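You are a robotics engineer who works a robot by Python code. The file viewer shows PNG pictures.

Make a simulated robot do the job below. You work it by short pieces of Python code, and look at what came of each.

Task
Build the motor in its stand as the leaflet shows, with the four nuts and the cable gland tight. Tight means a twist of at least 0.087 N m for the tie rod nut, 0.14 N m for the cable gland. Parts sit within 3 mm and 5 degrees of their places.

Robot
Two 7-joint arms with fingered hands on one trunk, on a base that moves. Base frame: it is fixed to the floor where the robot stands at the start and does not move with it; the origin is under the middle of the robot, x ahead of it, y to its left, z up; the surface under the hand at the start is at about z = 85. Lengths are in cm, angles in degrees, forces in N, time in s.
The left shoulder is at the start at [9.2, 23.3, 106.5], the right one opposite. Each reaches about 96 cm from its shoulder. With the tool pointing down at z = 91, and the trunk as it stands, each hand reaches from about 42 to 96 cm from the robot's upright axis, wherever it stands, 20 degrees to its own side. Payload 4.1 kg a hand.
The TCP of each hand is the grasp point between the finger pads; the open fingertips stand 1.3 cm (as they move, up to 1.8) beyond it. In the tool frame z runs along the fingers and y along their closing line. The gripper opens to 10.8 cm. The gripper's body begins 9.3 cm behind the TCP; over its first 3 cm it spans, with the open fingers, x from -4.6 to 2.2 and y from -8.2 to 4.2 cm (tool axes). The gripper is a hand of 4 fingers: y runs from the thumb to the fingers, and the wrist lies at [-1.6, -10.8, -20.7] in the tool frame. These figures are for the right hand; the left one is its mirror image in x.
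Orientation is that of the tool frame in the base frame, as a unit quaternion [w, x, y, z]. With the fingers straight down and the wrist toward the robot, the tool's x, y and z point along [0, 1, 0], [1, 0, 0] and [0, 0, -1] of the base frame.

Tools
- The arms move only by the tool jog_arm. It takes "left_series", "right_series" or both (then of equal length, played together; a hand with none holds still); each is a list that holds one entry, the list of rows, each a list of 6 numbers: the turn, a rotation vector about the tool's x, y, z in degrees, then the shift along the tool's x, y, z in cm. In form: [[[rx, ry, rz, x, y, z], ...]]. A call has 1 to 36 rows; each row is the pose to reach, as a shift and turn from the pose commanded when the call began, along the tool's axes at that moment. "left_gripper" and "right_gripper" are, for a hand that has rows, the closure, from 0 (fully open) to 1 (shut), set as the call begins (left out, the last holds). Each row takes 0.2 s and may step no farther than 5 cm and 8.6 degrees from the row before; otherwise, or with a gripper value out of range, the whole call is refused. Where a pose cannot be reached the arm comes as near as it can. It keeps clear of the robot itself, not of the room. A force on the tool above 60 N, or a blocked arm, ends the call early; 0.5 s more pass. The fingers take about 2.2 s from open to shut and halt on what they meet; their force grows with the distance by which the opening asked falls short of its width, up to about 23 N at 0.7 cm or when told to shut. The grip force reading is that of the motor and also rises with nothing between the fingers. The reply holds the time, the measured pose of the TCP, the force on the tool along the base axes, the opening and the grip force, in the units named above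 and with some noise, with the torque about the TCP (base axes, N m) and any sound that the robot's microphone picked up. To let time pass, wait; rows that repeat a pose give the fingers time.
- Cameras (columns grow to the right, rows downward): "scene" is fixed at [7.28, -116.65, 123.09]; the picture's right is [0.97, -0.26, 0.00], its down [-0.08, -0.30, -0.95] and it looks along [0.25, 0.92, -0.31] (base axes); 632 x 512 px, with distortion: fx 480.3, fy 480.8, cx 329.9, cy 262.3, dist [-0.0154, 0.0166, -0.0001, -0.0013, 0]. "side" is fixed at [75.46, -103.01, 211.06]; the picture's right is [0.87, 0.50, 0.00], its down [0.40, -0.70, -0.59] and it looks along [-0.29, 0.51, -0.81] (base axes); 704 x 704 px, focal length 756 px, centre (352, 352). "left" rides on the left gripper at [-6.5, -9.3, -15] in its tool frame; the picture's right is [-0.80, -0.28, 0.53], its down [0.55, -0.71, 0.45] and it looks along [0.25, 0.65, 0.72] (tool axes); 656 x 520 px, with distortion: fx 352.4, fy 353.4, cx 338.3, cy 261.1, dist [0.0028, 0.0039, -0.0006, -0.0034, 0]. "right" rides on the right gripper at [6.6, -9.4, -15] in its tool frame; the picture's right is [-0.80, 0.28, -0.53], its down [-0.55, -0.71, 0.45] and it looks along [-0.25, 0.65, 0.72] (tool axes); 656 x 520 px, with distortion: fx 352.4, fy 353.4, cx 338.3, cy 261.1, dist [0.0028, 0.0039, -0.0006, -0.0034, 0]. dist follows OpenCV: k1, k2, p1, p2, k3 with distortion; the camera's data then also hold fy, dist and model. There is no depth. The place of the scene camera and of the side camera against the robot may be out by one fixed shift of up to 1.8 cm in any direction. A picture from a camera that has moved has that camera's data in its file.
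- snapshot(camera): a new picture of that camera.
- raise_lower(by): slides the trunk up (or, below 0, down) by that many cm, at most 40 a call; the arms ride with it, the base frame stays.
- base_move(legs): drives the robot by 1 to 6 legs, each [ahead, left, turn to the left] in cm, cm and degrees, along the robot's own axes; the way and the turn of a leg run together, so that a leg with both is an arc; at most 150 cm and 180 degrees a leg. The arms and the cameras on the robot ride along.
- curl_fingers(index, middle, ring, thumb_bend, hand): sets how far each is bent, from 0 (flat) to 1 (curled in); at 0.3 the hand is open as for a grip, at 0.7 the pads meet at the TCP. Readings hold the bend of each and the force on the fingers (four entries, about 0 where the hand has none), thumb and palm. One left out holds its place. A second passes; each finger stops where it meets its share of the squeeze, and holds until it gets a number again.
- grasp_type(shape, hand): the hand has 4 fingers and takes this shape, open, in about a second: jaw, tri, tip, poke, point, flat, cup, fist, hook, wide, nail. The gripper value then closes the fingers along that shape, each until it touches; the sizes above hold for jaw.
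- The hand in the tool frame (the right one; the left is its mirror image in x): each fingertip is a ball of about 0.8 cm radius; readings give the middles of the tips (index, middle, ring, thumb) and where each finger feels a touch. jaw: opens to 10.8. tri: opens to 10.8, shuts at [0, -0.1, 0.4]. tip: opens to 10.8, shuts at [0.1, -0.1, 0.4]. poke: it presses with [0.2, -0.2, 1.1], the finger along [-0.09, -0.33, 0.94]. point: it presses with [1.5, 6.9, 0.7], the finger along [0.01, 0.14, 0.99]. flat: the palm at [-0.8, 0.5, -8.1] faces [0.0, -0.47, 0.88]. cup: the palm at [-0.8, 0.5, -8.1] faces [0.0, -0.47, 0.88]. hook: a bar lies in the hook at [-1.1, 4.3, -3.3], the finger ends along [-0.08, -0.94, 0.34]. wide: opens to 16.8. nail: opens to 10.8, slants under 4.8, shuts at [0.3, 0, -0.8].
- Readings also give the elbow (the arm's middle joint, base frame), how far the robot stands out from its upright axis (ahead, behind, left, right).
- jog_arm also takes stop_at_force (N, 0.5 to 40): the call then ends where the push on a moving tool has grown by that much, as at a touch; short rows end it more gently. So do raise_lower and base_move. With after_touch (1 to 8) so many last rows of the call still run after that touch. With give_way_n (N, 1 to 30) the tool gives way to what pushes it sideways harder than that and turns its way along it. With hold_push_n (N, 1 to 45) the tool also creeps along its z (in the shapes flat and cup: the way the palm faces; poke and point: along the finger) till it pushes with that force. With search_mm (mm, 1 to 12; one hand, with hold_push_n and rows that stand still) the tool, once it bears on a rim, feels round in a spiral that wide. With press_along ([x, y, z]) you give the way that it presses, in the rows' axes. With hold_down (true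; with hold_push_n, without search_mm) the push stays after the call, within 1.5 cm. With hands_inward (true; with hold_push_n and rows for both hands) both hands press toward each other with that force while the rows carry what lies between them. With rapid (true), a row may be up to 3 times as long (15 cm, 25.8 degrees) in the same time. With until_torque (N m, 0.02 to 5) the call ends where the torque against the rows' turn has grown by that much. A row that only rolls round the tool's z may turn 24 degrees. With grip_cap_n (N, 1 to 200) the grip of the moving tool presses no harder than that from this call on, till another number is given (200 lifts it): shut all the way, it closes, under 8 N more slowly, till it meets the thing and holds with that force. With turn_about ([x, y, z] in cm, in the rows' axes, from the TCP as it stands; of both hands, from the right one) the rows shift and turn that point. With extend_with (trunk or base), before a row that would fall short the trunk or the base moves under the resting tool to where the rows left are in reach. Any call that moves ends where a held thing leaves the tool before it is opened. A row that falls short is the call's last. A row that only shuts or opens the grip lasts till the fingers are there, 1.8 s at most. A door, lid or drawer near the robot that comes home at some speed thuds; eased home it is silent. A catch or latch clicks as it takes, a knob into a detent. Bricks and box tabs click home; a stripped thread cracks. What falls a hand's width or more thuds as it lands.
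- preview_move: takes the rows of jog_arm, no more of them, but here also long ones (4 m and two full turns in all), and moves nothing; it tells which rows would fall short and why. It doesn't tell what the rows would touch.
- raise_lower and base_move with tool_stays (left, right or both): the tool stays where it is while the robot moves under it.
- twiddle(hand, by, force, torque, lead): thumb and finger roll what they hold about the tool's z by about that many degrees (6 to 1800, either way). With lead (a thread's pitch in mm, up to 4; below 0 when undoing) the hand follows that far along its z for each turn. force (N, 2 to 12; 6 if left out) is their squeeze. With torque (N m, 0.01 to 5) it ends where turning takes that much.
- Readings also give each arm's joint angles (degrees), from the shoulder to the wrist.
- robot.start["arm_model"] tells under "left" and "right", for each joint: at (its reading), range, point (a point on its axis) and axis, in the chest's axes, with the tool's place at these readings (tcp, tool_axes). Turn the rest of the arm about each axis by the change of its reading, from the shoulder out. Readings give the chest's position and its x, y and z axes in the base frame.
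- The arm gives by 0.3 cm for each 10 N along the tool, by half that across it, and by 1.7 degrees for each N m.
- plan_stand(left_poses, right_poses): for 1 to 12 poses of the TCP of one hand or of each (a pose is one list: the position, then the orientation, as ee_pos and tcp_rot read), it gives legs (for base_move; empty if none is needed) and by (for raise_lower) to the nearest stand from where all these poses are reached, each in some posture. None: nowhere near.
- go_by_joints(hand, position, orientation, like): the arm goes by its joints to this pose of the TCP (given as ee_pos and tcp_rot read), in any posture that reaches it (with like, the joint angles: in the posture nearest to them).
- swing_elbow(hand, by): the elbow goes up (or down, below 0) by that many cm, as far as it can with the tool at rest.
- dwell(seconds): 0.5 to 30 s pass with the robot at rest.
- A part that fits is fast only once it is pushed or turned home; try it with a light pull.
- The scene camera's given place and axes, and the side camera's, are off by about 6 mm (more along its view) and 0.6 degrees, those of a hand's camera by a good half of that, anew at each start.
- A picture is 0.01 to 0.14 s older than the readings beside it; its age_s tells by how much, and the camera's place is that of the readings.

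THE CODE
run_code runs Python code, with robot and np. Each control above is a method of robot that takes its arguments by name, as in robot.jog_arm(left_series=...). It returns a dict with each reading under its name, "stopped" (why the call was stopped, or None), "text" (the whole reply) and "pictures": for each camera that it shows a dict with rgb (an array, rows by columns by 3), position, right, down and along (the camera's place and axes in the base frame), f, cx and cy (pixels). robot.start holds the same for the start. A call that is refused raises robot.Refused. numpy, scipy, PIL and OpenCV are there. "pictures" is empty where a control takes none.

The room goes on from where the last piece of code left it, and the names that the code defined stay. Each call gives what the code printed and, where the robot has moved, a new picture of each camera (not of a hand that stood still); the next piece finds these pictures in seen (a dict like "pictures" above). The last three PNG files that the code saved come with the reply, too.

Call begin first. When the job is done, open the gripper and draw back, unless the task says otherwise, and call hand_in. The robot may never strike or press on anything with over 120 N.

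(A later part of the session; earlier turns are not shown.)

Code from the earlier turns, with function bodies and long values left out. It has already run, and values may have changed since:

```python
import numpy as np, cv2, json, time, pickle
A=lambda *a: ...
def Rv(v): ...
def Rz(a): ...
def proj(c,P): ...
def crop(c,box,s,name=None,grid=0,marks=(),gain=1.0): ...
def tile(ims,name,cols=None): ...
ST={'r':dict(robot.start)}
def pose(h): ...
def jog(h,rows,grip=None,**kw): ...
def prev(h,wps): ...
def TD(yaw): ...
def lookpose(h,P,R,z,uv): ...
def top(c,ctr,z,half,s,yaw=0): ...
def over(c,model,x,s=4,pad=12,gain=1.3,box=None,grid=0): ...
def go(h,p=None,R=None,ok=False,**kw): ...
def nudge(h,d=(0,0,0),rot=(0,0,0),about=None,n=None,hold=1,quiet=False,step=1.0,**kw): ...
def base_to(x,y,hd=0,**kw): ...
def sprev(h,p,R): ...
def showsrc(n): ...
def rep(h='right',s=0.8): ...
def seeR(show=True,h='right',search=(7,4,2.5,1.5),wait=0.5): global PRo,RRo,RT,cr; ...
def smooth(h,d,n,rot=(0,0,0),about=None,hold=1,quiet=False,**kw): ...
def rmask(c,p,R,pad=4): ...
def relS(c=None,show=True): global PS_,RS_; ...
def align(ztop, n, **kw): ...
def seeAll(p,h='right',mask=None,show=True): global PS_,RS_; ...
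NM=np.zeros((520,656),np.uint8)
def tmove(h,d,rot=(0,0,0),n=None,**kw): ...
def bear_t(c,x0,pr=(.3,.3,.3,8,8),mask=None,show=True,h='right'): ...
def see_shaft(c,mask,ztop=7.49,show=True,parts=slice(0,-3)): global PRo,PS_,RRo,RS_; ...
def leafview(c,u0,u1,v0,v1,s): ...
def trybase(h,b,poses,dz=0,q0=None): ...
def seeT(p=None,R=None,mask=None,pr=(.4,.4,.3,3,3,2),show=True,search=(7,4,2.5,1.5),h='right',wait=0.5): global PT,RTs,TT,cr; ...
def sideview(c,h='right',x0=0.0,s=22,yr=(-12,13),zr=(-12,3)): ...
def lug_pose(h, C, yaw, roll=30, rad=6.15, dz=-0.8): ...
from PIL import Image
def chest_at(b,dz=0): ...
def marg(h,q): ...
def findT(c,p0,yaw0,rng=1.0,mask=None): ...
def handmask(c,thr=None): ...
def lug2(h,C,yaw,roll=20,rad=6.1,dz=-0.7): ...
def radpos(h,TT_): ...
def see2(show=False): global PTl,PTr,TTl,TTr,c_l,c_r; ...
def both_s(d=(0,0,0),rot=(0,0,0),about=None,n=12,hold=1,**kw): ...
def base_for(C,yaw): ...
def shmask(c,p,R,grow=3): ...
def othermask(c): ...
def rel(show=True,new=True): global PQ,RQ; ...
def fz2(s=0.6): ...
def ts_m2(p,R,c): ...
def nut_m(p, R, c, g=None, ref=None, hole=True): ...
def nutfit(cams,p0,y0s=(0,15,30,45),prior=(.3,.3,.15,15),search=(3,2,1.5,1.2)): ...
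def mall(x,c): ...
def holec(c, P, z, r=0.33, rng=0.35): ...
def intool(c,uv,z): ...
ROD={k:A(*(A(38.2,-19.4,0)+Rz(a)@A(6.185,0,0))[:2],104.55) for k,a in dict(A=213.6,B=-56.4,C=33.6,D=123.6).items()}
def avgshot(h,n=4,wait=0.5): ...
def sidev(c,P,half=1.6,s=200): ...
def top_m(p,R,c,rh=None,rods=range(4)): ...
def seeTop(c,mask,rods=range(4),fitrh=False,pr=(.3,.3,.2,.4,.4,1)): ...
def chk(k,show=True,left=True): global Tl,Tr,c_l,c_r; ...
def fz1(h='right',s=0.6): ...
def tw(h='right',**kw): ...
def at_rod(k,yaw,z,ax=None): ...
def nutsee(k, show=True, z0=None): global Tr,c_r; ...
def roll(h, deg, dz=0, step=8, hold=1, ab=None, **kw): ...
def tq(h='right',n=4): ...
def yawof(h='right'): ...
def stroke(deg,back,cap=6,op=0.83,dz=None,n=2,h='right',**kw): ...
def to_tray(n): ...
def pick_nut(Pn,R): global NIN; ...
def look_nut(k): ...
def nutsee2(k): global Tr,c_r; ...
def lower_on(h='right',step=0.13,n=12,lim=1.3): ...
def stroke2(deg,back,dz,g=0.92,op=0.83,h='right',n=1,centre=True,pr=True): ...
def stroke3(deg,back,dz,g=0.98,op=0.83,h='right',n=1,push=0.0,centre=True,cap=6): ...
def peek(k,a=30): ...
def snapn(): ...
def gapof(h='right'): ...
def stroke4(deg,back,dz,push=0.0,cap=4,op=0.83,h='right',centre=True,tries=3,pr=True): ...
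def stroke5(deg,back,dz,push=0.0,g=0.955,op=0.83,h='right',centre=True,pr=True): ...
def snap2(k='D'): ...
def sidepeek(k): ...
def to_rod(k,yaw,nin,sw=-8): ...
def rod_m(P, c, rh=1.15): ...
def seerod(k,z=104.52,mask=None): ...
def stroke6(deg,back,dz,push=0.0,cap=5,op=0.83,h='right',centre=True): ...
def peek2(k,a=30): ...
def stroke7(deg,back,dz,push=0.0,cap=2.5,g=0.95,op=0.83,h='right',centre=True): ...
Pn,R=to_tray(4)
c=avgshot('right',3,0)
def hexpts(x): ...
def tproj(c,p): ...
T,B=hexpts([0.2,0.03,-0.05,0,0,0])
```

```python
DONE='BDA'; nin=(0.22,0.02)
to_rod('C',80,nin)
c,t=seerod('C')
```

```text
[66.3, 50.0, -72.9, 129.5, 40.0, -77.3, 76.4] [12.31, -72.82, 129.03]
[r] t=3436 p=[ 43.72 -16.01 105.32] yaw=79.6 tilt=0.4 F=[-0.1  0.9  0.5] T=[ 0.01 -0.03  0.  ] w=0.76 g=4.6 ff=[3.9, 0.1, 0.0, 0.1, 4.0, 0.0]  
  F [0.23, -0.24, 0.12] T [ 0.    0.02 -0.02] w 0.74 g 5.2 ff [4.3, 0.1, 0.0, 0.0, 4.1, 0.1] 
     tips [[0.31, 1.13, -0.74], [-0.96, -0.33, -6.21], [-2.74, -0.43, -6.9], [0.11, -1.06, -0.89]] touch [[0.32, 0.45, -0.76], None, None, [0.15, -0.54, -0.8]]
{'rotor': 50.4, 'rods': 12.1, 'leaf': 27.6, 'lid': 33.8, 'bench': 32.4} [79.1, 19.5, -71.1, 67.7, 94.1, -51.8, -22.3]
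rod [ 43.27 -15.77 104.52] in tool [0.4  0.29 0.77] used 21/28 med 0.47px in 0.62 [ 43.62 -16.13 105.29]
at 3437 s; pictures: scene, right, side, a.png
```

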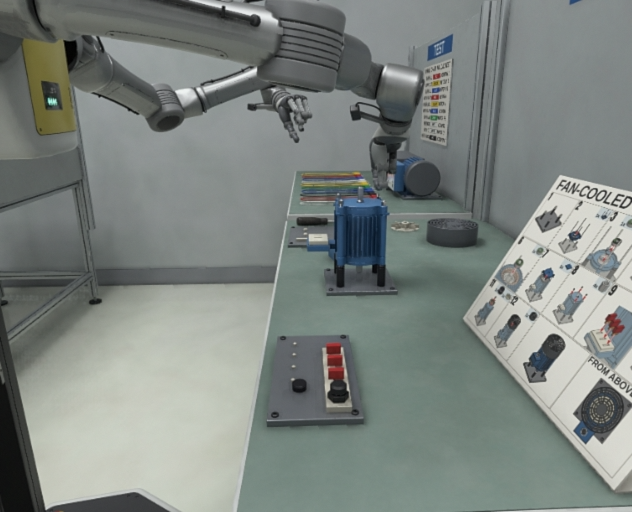

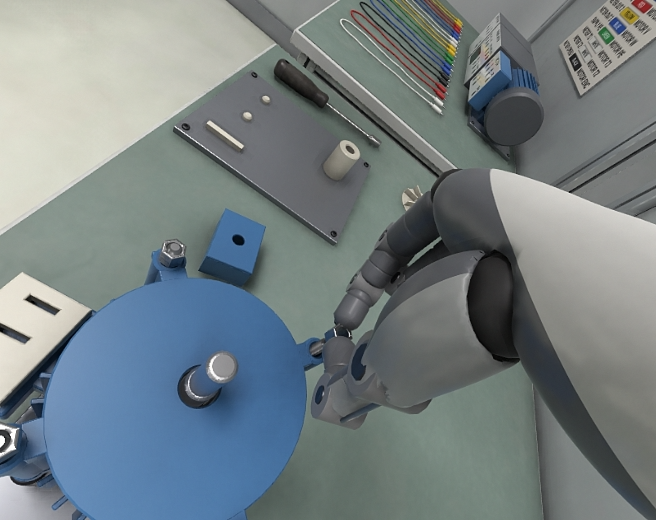

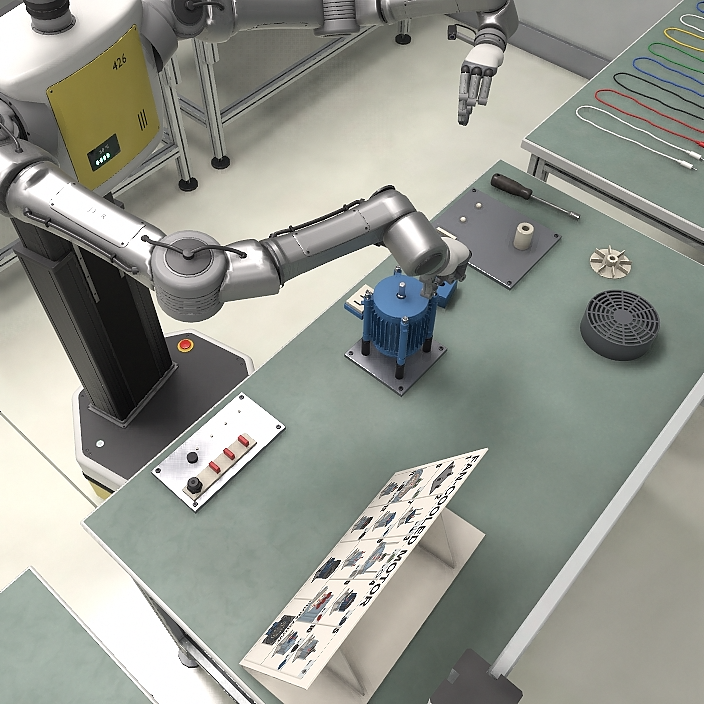

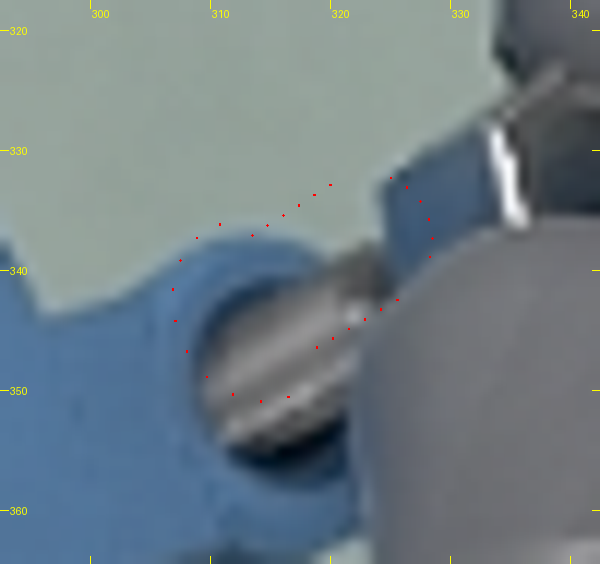

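```python
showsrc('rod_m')
c=avgshot('right',3); c['mask']=NM
P0=ROD['C']; print(((P0-c['tp'])@c['tR']).round(2))
ims=[over(c,lambda x,cc:rod_m(P0,cc),None,12,pad=14,grid=10)]
try:
    c_r,Tk=nutsee2('C'); print(Tk,((Tk-c_r['tp'])@c_r['tR']).round(2)); ims.append(over(c_r,lambda x,cc:rod_m(Tk,cc),None,12,pad=14,grid=10))
except Exception as e: print(e)
tile(ims,'a.png')
```

```text
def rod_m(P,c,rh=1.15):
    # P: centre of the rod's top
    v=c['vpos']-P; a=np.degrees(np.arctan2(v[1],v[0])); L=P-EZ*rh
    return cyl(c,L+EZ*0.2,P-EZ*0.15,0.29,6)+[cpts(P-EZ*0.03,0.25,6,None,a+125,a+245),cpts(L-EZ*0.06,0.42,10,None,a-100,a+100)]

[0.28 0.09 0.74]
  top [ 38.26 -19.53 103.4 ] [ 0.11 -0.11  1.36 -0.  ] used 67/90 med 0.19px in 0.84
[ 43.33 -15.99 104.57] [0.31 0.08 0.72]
at 3438 s; pictures: scene, side, b.png, a.png
```

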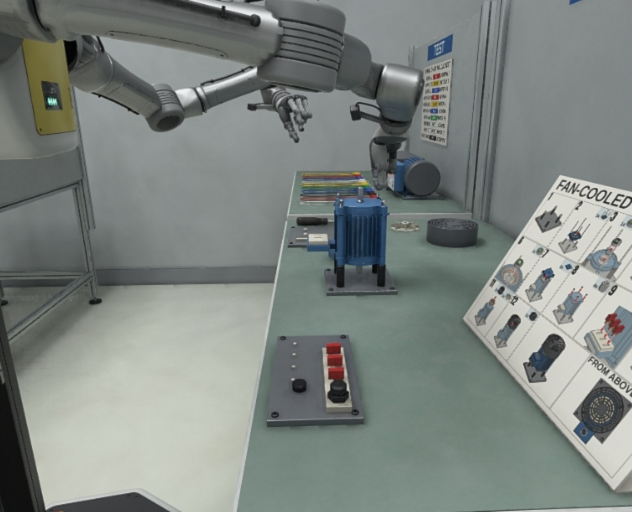

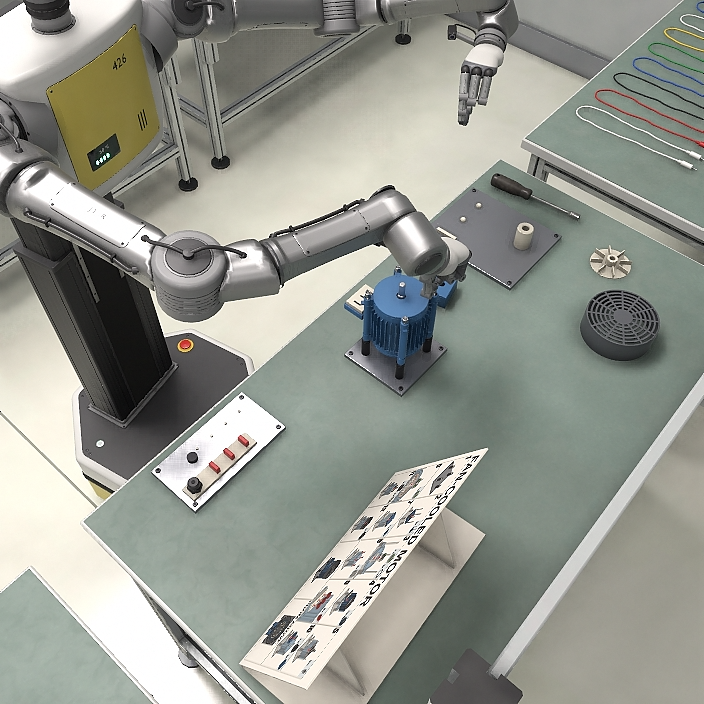

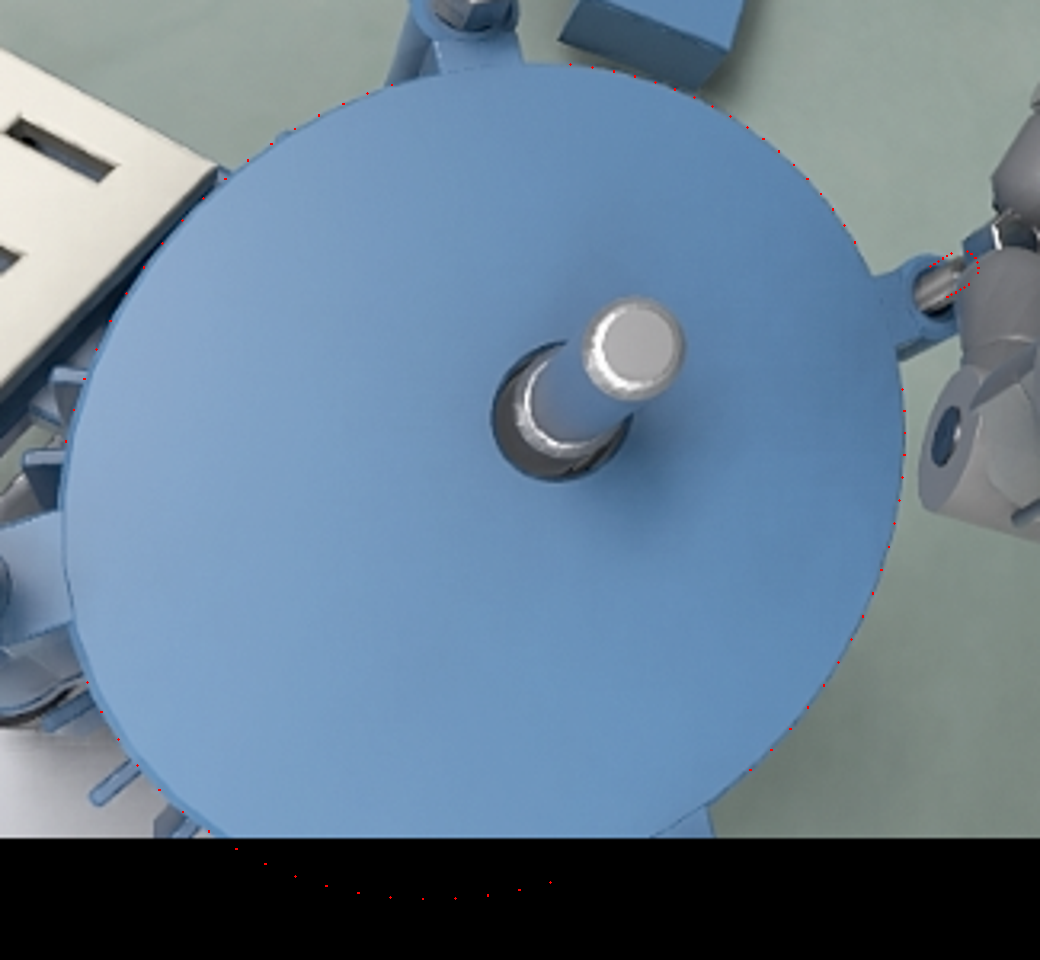

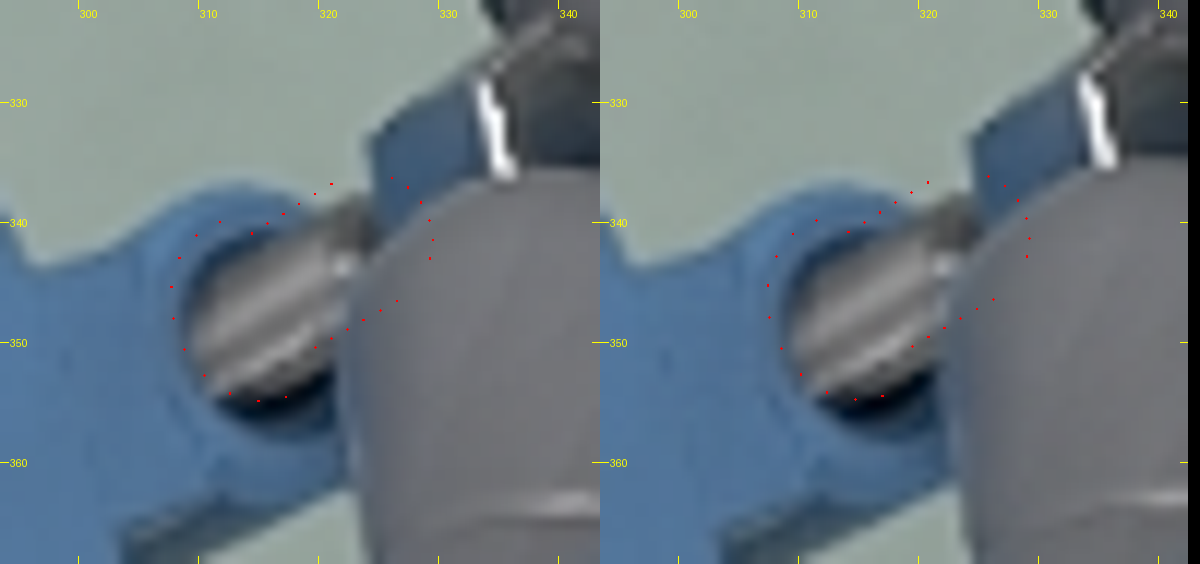

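```python
nudge('right',(0,0,-0.55),step=0.2)
fz1()
lower_on('right',0.13,8,1.3)
c=avgshot('right',2); crop(c,(295,305,365,375),12,gain=1.4,grid=10).save('a.png')
```

```text
[r] t=3439 p=[ 43.72 -15.86 104.78] yaw=79.6 tilt=0.5 F=[ 0.  -0.1 -0.5] T=[-0.02  0.02  0.  ] w=0.74 g=4.6 ff=[3.9, 0.0, 0.1, 0.1, 4.0, 0.0]  
   p [ 43.72 -15.86 104.8 ] F [ 0.03  0.05 -0.05] ff [4.1, 4.1] w 0.73 tips [0.31, 1.13, -0.74] [0.11, -1.06, -0.89] 
   p [ 43.63 -16.01 104.65] F [ 0.03 -0.06  0.5 ] ff [4.1, 4.0] w 0.74 tips [0.31, 1.13, -0.74] [0.11, -1.06, -0.89] 
   p [ 43.71 -16.02 104.55] F [0.25 0.31 0.04] ff [1.9, 1.6] w 0.58 tips [0.29, 0.97, -0.86] [0.22, -1.01, -0.96] 
   p [ 43.75 -15.94 104.4 ] F [-0.16  0.3  -0.38] ff [1.9, 1.5] w 0.58 tips [0.29, 0.97, -0.86] [0.22, -1.01, -0.96] 
   p [ 43.73 -15.92 104.39] F [1.67 0.48 3.16] ff [5.1, 5.0] w 0.51 tips [0.29, 0.97, -0.86] [0.22, -1.01, -0.96]
at 3447 s; pictures: scene, right, side, a.png
```

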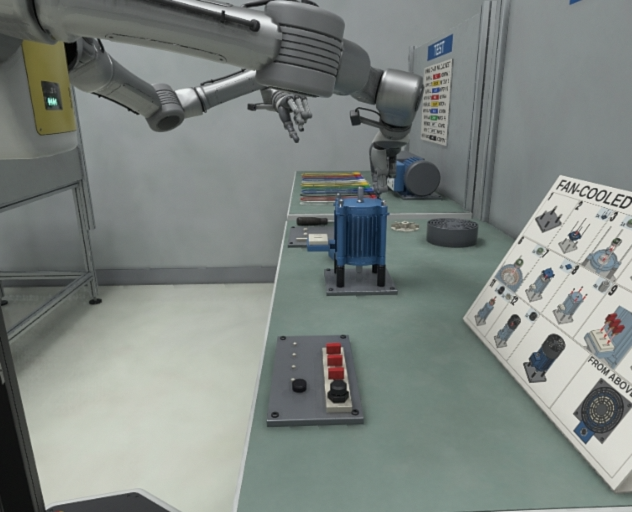

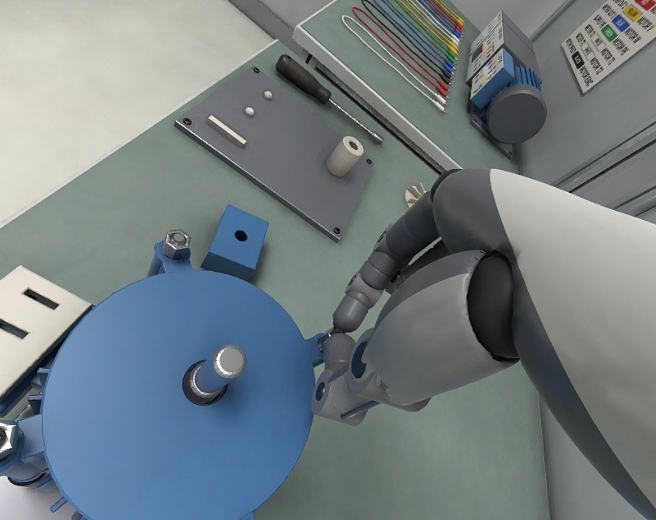

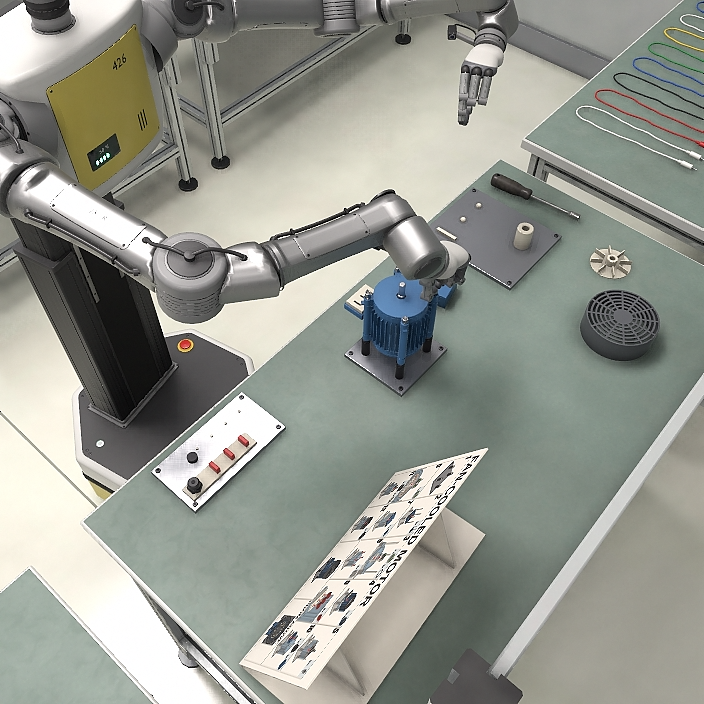

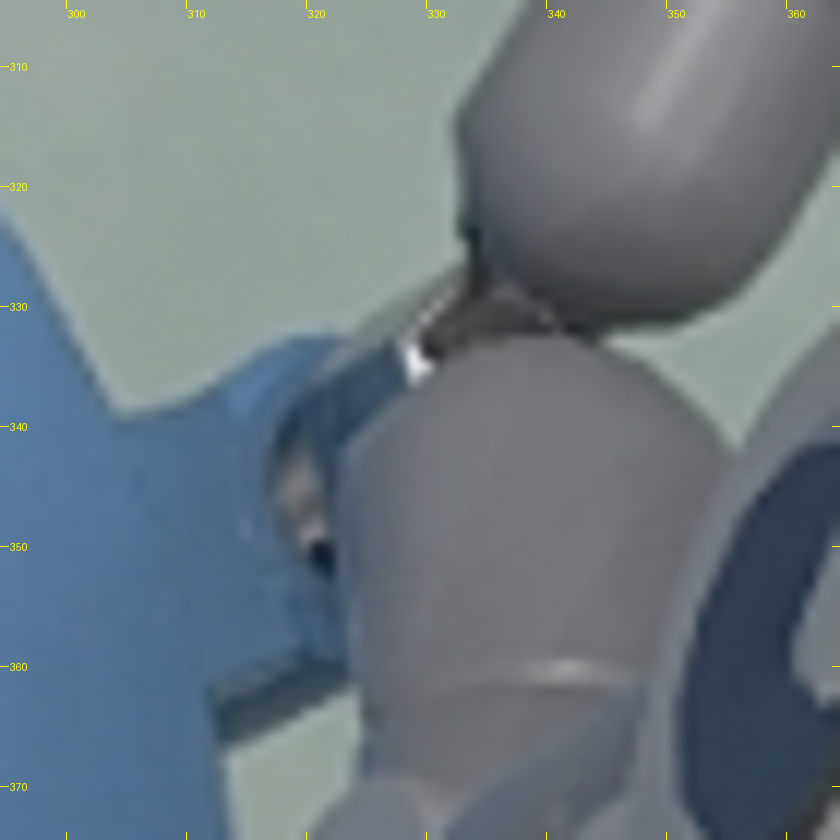

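```python
roll('right',45,0.0); fz1(); roll('right',45,0.0); fz1()
jog('right',[[0]*6]*3,grip=0.8); fz1()
c=avgshot('right',2); tile([sidev(c,ROD['C']+A(0,0,-0.3),1.8),crop(c,(290,300,370,380),9,gain=1.6,grid=10)],'a.png')
```

```text
p [ 43.72 -16.19 104.39] F [-0.45 -0.32  2.78] ff [3.9, 5.1] w 0.53 tips [0.29, 0.88, -0.8] [0.22, -1.01, -0.96] 
   p [ 43.39 -16.17 104.41] F [ 1.1  -1.94  3.23] ff [5.1, 4.2] w 0.56 tips [0.29, 0.88, -0.8] [0.23, -1.1, -0.91] 
   p [ 43.31 -16.14 104.26] F [-0.07 -0.32 -0.11] ff [0.0, 0.0] w 2.21 tips [0.22, 1.89, -0.74] [0.02, -1.86, -0.83]
at 3454 s; pictures: scene, right, side, a.png
```

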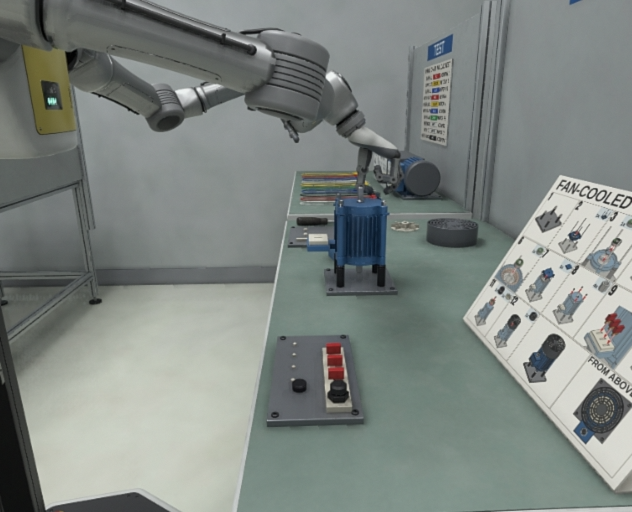

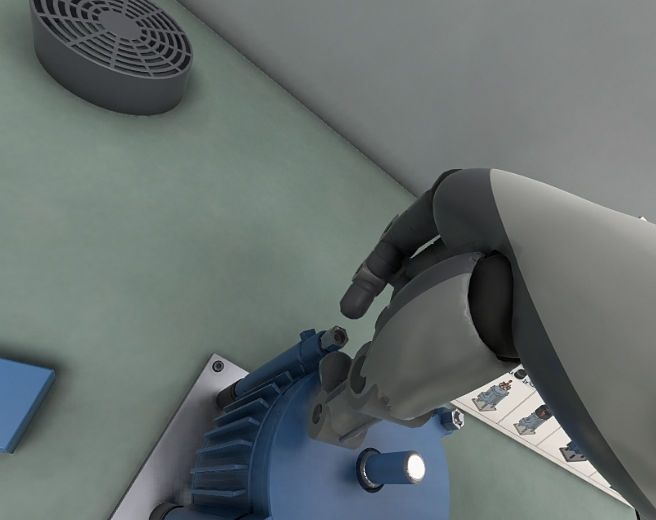

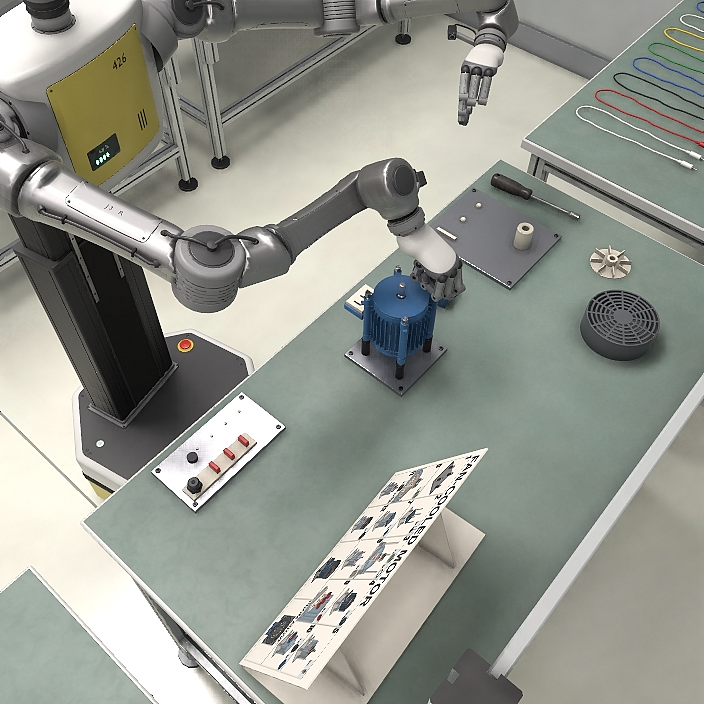

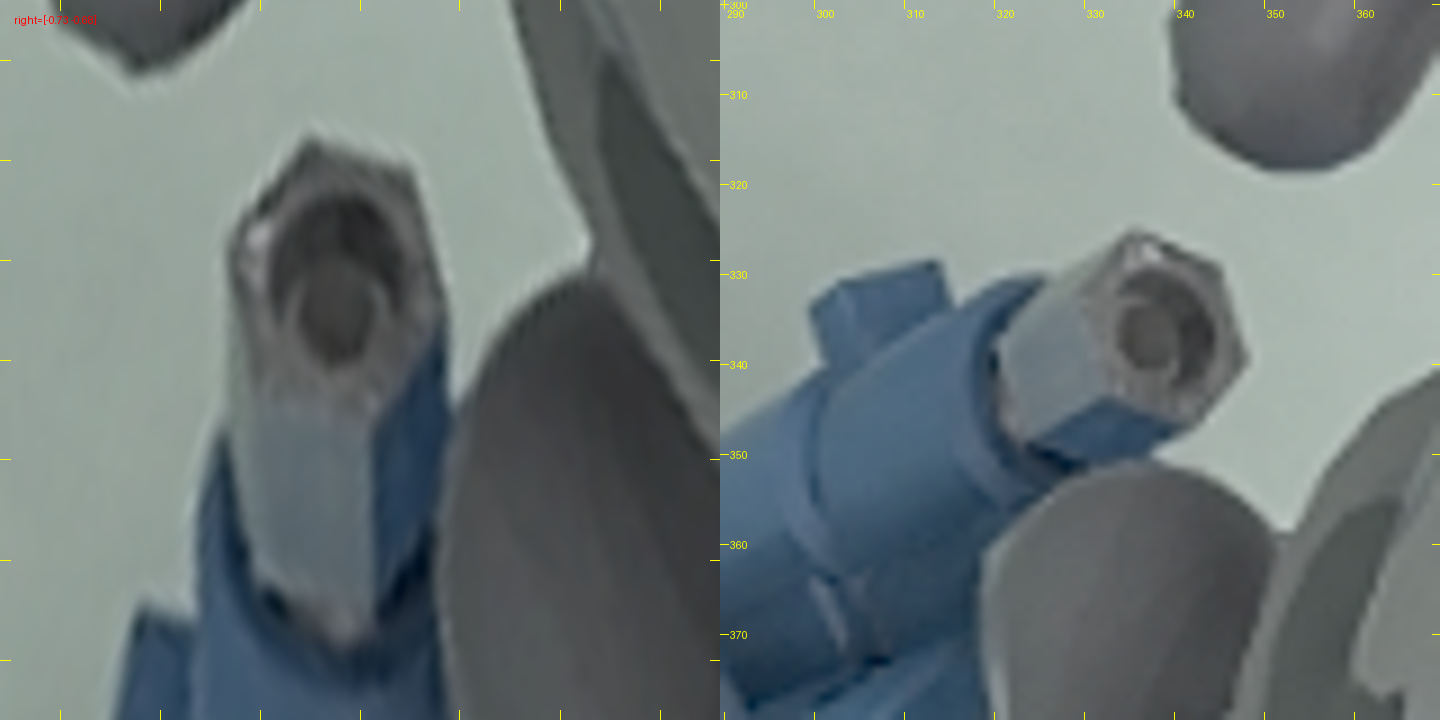

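```python
nudge('right',(0,0,2),step=0.5,quiet=True); nudge('right',(0,0,8),step=2)
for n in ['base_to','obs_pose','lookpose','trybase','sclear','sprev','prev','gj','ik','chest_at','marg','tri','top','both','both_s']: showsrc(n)
print(ST['r'].keys())
```

```text
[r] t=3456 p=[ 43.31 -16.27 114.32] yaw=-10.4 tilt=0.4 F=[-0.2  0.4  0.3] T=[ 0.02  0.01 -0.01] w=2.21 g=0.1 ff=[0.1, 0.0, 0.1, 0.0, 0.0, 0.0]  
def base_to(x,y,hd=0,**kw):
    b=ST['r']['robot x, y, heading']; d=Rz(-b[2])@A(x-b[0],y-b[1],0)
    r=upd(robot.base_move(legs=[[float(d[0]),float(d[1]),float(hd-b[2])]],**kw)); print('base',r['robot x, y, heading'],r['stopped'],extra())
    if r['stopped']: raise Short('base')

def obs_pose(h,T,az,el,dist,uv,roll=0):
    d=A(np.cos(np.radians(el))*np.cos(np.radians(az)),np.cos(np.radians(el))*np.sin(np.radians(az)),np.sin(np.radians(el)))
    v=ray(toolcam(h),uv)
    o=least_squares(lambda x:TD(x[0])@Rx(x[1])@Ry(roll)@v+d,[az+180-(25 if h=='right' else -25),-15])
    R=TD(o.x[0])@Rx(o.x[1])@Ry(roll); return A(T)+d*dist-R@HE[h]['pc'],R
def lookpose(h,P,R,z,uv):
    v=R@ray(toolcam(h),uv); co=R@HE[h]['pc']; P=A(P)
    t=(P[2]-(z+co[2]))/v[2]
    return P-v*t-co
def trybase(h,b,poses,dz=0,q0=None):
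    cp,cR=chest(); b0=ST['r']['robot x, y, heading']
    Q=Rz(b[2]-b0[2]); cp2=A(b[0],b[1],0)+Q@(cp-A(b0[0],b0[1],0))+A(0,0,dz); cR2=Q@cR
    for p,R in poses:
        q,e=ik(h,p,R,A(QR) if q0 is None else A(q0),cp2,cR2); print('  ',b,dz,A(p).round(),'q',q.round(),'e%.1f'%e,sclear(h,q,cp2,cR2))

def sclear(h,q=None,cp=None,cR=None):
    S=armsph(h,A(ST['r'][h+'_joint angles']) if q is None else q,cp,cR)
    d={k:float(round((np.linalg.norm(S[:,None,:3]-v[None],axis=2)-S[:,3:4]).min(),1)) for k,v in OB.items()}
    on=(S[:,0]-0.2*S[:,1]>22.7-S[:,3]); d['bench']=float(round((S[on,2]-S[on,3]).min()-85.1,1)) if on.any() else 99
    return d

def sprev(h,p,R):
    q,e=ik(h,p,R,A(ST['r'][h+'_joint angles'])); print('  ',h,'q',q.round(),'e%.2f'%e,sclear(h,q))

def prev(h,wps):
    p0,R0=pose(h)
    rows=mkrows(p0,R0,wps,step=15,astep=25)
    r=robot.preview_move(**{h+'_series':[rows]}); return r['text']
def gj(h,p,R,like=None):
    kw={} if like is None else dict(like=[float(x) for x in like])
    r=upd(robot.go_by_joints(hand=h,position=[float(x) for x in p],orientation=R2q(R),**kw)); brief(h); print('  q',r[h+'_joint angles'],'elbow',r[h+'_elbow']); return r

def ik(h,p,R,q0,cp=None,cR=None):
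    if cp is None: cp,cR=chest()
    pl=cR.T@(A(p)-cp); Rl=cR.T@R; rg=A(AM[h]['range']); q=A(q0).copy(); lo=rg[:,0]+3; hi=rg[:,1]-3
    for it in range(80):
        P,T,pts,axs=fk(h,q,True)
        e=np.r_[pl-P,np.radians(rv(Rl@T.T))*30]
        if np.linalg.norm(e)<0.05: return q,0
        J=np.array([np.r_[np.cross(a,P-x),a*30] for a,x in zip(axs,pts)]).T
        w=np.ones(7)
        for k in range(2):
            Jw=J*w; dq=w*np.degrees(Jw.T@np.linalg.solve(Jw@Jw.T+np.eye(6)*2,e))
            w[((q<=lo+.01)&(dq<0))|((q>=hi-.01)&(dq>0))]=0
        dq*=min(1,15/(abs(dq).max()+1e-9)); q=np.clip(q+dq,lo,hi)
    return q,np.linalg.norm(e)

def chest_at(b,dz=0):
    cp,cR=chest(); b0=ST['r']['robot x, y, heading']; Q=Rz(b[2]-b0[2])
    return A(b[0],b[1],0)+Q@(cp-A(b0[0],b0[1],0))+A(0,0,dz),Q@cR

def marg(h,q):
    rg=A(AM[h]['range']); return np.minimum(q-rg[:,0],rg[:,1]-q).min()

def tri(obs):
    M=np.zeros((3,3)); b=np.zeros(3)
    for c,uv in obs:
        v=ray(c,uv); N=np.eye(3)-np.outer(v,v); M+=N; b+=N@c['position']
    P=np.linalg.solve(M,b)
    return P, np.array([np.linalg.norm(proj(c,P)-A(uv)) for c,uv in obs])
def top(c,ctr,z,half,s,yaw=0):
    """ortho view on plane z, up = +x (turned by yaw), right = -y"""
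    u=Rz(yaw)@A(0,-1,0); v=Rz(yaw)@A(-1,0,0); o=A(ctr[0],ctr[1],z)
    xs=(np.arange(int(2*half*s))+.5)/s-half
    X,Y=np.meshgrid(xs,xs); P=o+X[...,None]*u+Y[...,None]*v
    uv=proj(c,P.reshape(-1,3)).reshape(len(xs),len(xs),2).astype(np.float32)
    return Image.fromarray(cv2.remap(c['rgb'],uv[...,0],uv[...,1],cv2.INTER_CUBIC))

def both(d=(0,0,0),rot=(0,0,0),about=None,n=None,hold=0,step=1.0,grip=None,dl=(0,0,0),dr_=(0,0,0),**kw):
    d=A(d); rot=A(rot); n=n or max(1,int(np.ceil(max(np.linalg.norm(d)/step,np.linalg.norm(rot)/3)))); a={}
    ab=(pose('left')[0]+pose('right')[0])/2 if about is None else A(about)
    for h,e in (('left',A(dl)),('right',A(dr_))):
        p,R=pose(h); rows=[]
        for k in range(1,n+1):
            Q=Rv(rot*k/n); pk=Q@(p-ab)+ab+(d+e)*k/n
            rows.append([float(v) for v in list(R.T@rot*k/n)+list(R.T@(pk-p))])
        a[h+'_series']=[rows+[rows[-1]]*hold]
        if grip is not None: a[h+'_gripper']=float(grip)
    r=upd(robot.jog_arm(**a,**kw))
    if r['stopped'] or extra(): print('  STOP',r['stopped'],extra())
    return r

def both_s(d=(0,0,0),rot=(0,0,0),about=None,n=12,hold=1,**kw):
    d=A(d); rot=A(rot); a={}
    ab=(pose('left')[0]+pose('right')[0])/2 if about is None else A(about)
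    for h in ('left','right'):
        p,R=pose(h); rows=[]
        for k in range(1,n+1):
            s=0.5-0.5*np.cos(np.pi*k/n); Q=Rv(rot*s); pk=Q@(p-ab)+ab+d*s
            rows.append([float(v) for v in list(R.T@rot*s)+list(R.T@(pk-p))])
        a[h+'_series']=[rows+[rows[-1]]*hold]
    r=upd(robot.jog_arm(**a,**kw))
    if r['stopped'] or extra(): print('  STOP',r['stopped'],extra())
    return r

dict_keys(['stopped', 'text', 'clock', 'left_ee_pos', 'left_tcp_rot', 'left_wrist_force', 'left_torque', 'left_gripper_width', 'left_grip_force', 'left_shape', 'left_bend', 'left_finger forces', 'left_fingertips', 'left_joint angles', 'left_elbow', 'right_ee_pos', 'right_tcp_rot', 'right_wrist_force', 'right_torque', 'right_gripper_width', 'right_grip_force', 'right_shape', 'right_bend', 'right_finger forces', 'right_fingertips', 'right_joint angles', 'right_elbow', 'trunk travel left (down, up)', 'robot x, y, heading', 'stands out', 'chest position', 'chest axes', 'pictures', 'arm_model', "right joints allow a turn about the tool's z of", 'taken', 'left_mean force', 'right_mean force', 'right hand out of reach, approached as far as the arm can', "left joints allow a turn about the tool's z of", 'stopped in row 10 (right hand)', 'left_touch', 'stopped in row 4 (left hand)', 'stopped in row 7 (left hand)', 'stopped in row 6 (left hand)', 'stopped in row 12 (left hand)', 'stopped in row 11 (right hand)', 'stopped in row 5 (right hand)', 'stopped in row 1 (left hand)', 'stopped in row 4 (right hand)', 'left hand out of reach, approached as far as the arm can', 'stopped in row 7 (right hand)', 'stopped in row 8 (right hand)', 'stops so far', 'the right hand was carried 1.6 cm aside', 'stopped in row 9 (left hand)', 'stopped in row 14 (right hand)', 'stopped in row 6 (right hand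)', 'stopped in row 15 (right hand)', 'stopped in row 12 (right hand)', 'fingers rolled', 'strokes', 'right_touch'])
at 3456 s; pictures: scene, right, side
```

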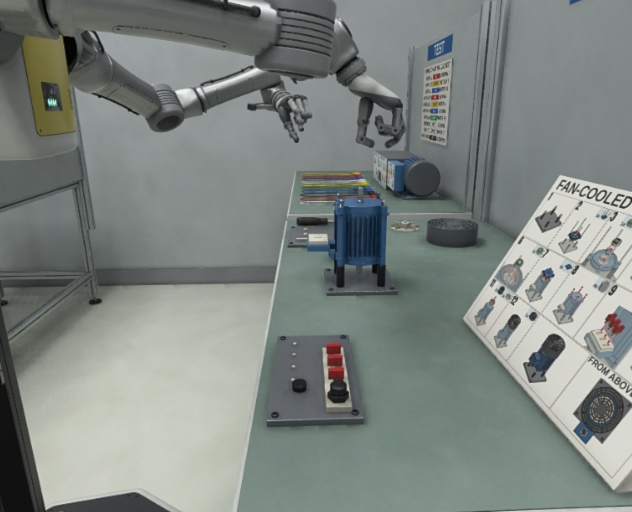

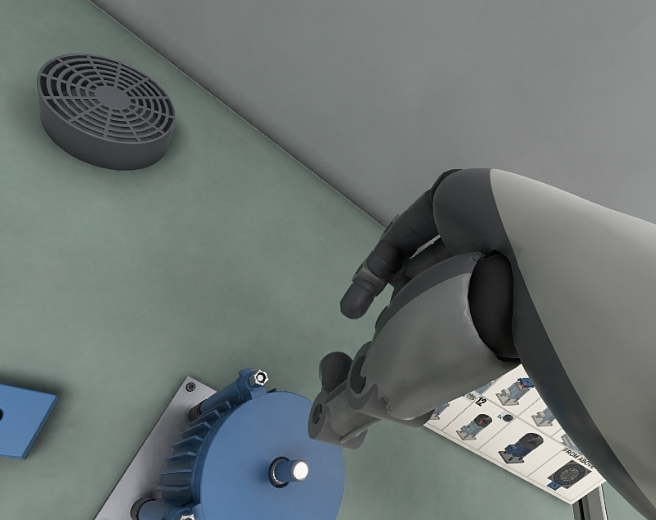

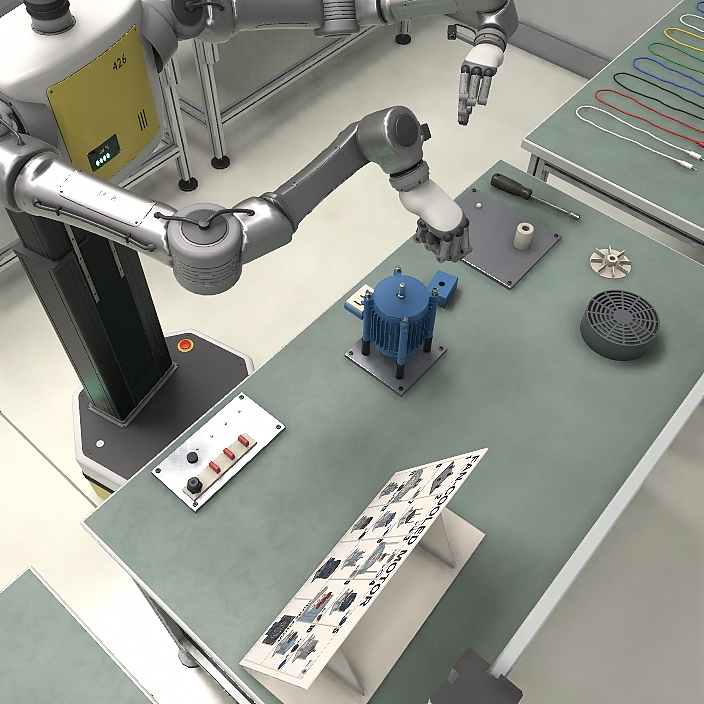

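```python
go('right',A(30,-38,118),TD(20),step=3)
base_to(-20,-2,0)
print(pose('left')[0],ST['r']['left_joint angles'],ST['r']['chest position'],ST['r']['stands out'])
p=lookpose('left',A(46,39,86),TD(-96),104,(400,240)); print(p); sprev('left',p,TD(-96))
sprev('left',A(42,39.5,87),TD(-96))
print(prev('left',[(p,TD(-96)),(A(42,39.5,87),TD(-96))])[:400])
```

```text
[r] t=3459 p=[ 29.89 -38.15 117.82] yaw=19.8 tilt=0.3 F=[1.2 0.9 0.4] T=[-0.02 -0.04  0.  ] w=2.21 g=0.1 ff=[0.0, 0.0, 0.0, 0.0, 0.0, 0.0]  
base [-19.83, -1.88, 0.4] None 
[ 39.91  44.19 115.99] [28.7, 63.9, 0.3, 70.8, 132.5, -91.5, -71.3] [-19.23, -1.78, 135.37] [64.2, 28.9, 72.1, 54.7]
[ 51.58  56.53 104.  ]
   left q [  71.   47.  -35.   11.   88. -104. -119.] e6.53 {'rotor': 43.9, 'rods': 54.2, 'leaf': 91.0, 'lid': 50.3, 'bench': 33.5}
   left q [ 37.  46. -28.  60.  92. -86. -92.] e0.00 {'rotor': 24.4, 'rods': 55.2, 'leaf': 87.8, 'lid': 42.6, 'bench': 13.9}
left hand would fall short: row 1, 2, 3 (row 1: joint 6 at its end (1 is at the shoulder); short by 0.6 cm and 1.0 degrees; another posture of the arm reaches the last pose; with extend_with the robot looks for a place from which the rows are in reach)
left fingertips at the last pose, as now bent (base frame): [[41.7, 37.2, 86.6], [43.0, 39.9, 92.1], [44.7, 40.1, 93.0], [42.4, 42.1, 86.7]]
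at 3462 s; pictures: scene, right, left, side
```

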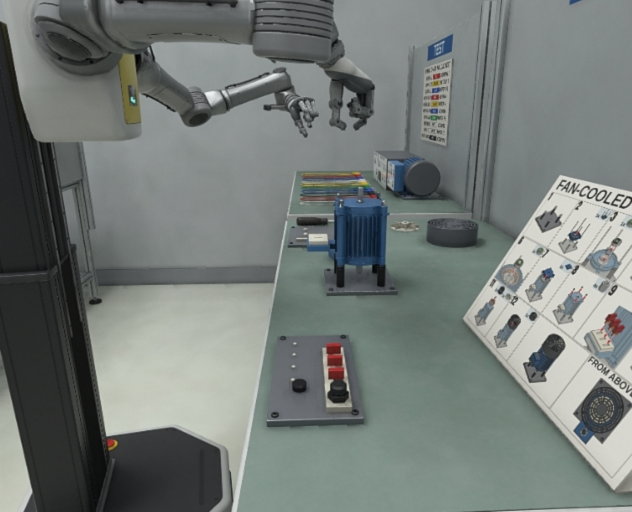

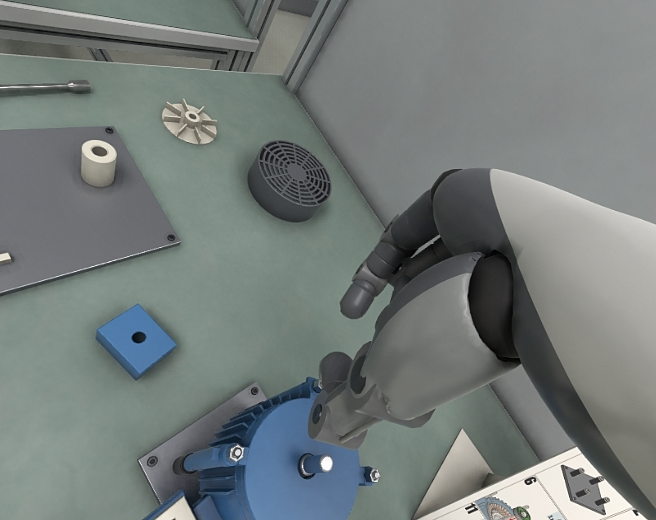

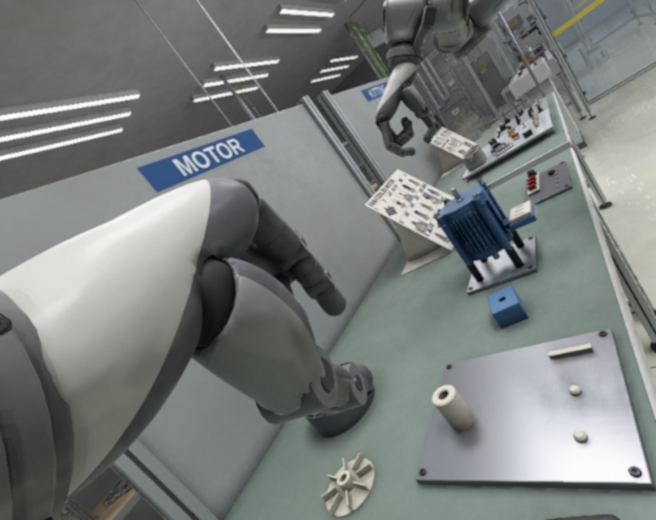

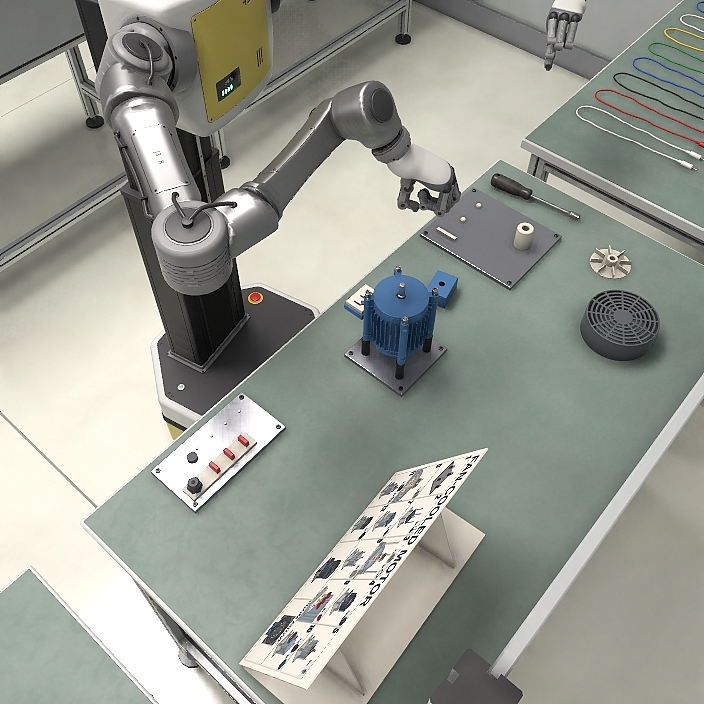

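```python
for y,uv in ((30,(260,200)),(60,(260,220))):
    p=lookpose('right',A(46,39,86),TD(y),98,uv); print(y,p.round(1)); sprev('right',p,TD(y))
print(ST['r']['left_elbow'])
```

```text
30 [35.6 24.4 98. ]
   right q [ 69.   2. -84.  85.  30. -70.  77.] e0.00 {'rotor': 26.0, 'rods': 11.6, 'leaf': 43.7, 'lid': 25.3, 'bench': 24.9}
60 [44.5 23.6 98. ]
   right q [ 74.   4. -82.  68.  59. -44.  27.] e0.00 {'rotor': 20.6, 'rods': 13.2, 'leaf': 43.8, 'lid': 24.6, 'bench': 24.9}
[3.32, 55.09, 123.43]
at 3462 s; pictures: none, as the robot has not moved
```

```python
p,R=pose('left'); go('left',A(28,52,118),R,step=3,quiet=True)
go('right',A(38,12,114),TD(25),step=3,quiet=True)
go('right',A(35.6,24.4,99),TD(30),step=3); d1=avgshot('right',2)
go('right',A(46,26,99),TD(62),step=3); d2=avgshot('right',2)
tile([top(d1,(46,39),86.3,13,32),top(d2,(46,39),86.3,13,32)],'a.png')
Image.fromarray(d1['rgb']).save('b.png')
```

```text
[r] t=3468 p=[35.67 24.33 99.02] yaw=30.5 tilt=0.5 F=[ 0.3  0.6 -0.3] T=[ 0.02 -0.03 -0.03] w=2.21 g=0.0 ff=[0.0, 0.0, 0.0, 0.0, 0.1, 0.1]  
[r] t=3470 p=[46.1  26.   99.12] yaw=61.6 tilt=0.2 F=[ 0.7  0.2 -1.5] T=[-0.06  0.01 -0.04] w=2.21 g=0.1 ff=[0.0, 0.1, 0.1, 0.0, 0.0, 0.1]
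at 3471 s; pictures: scene, right, left, side, a.png, b.png
```

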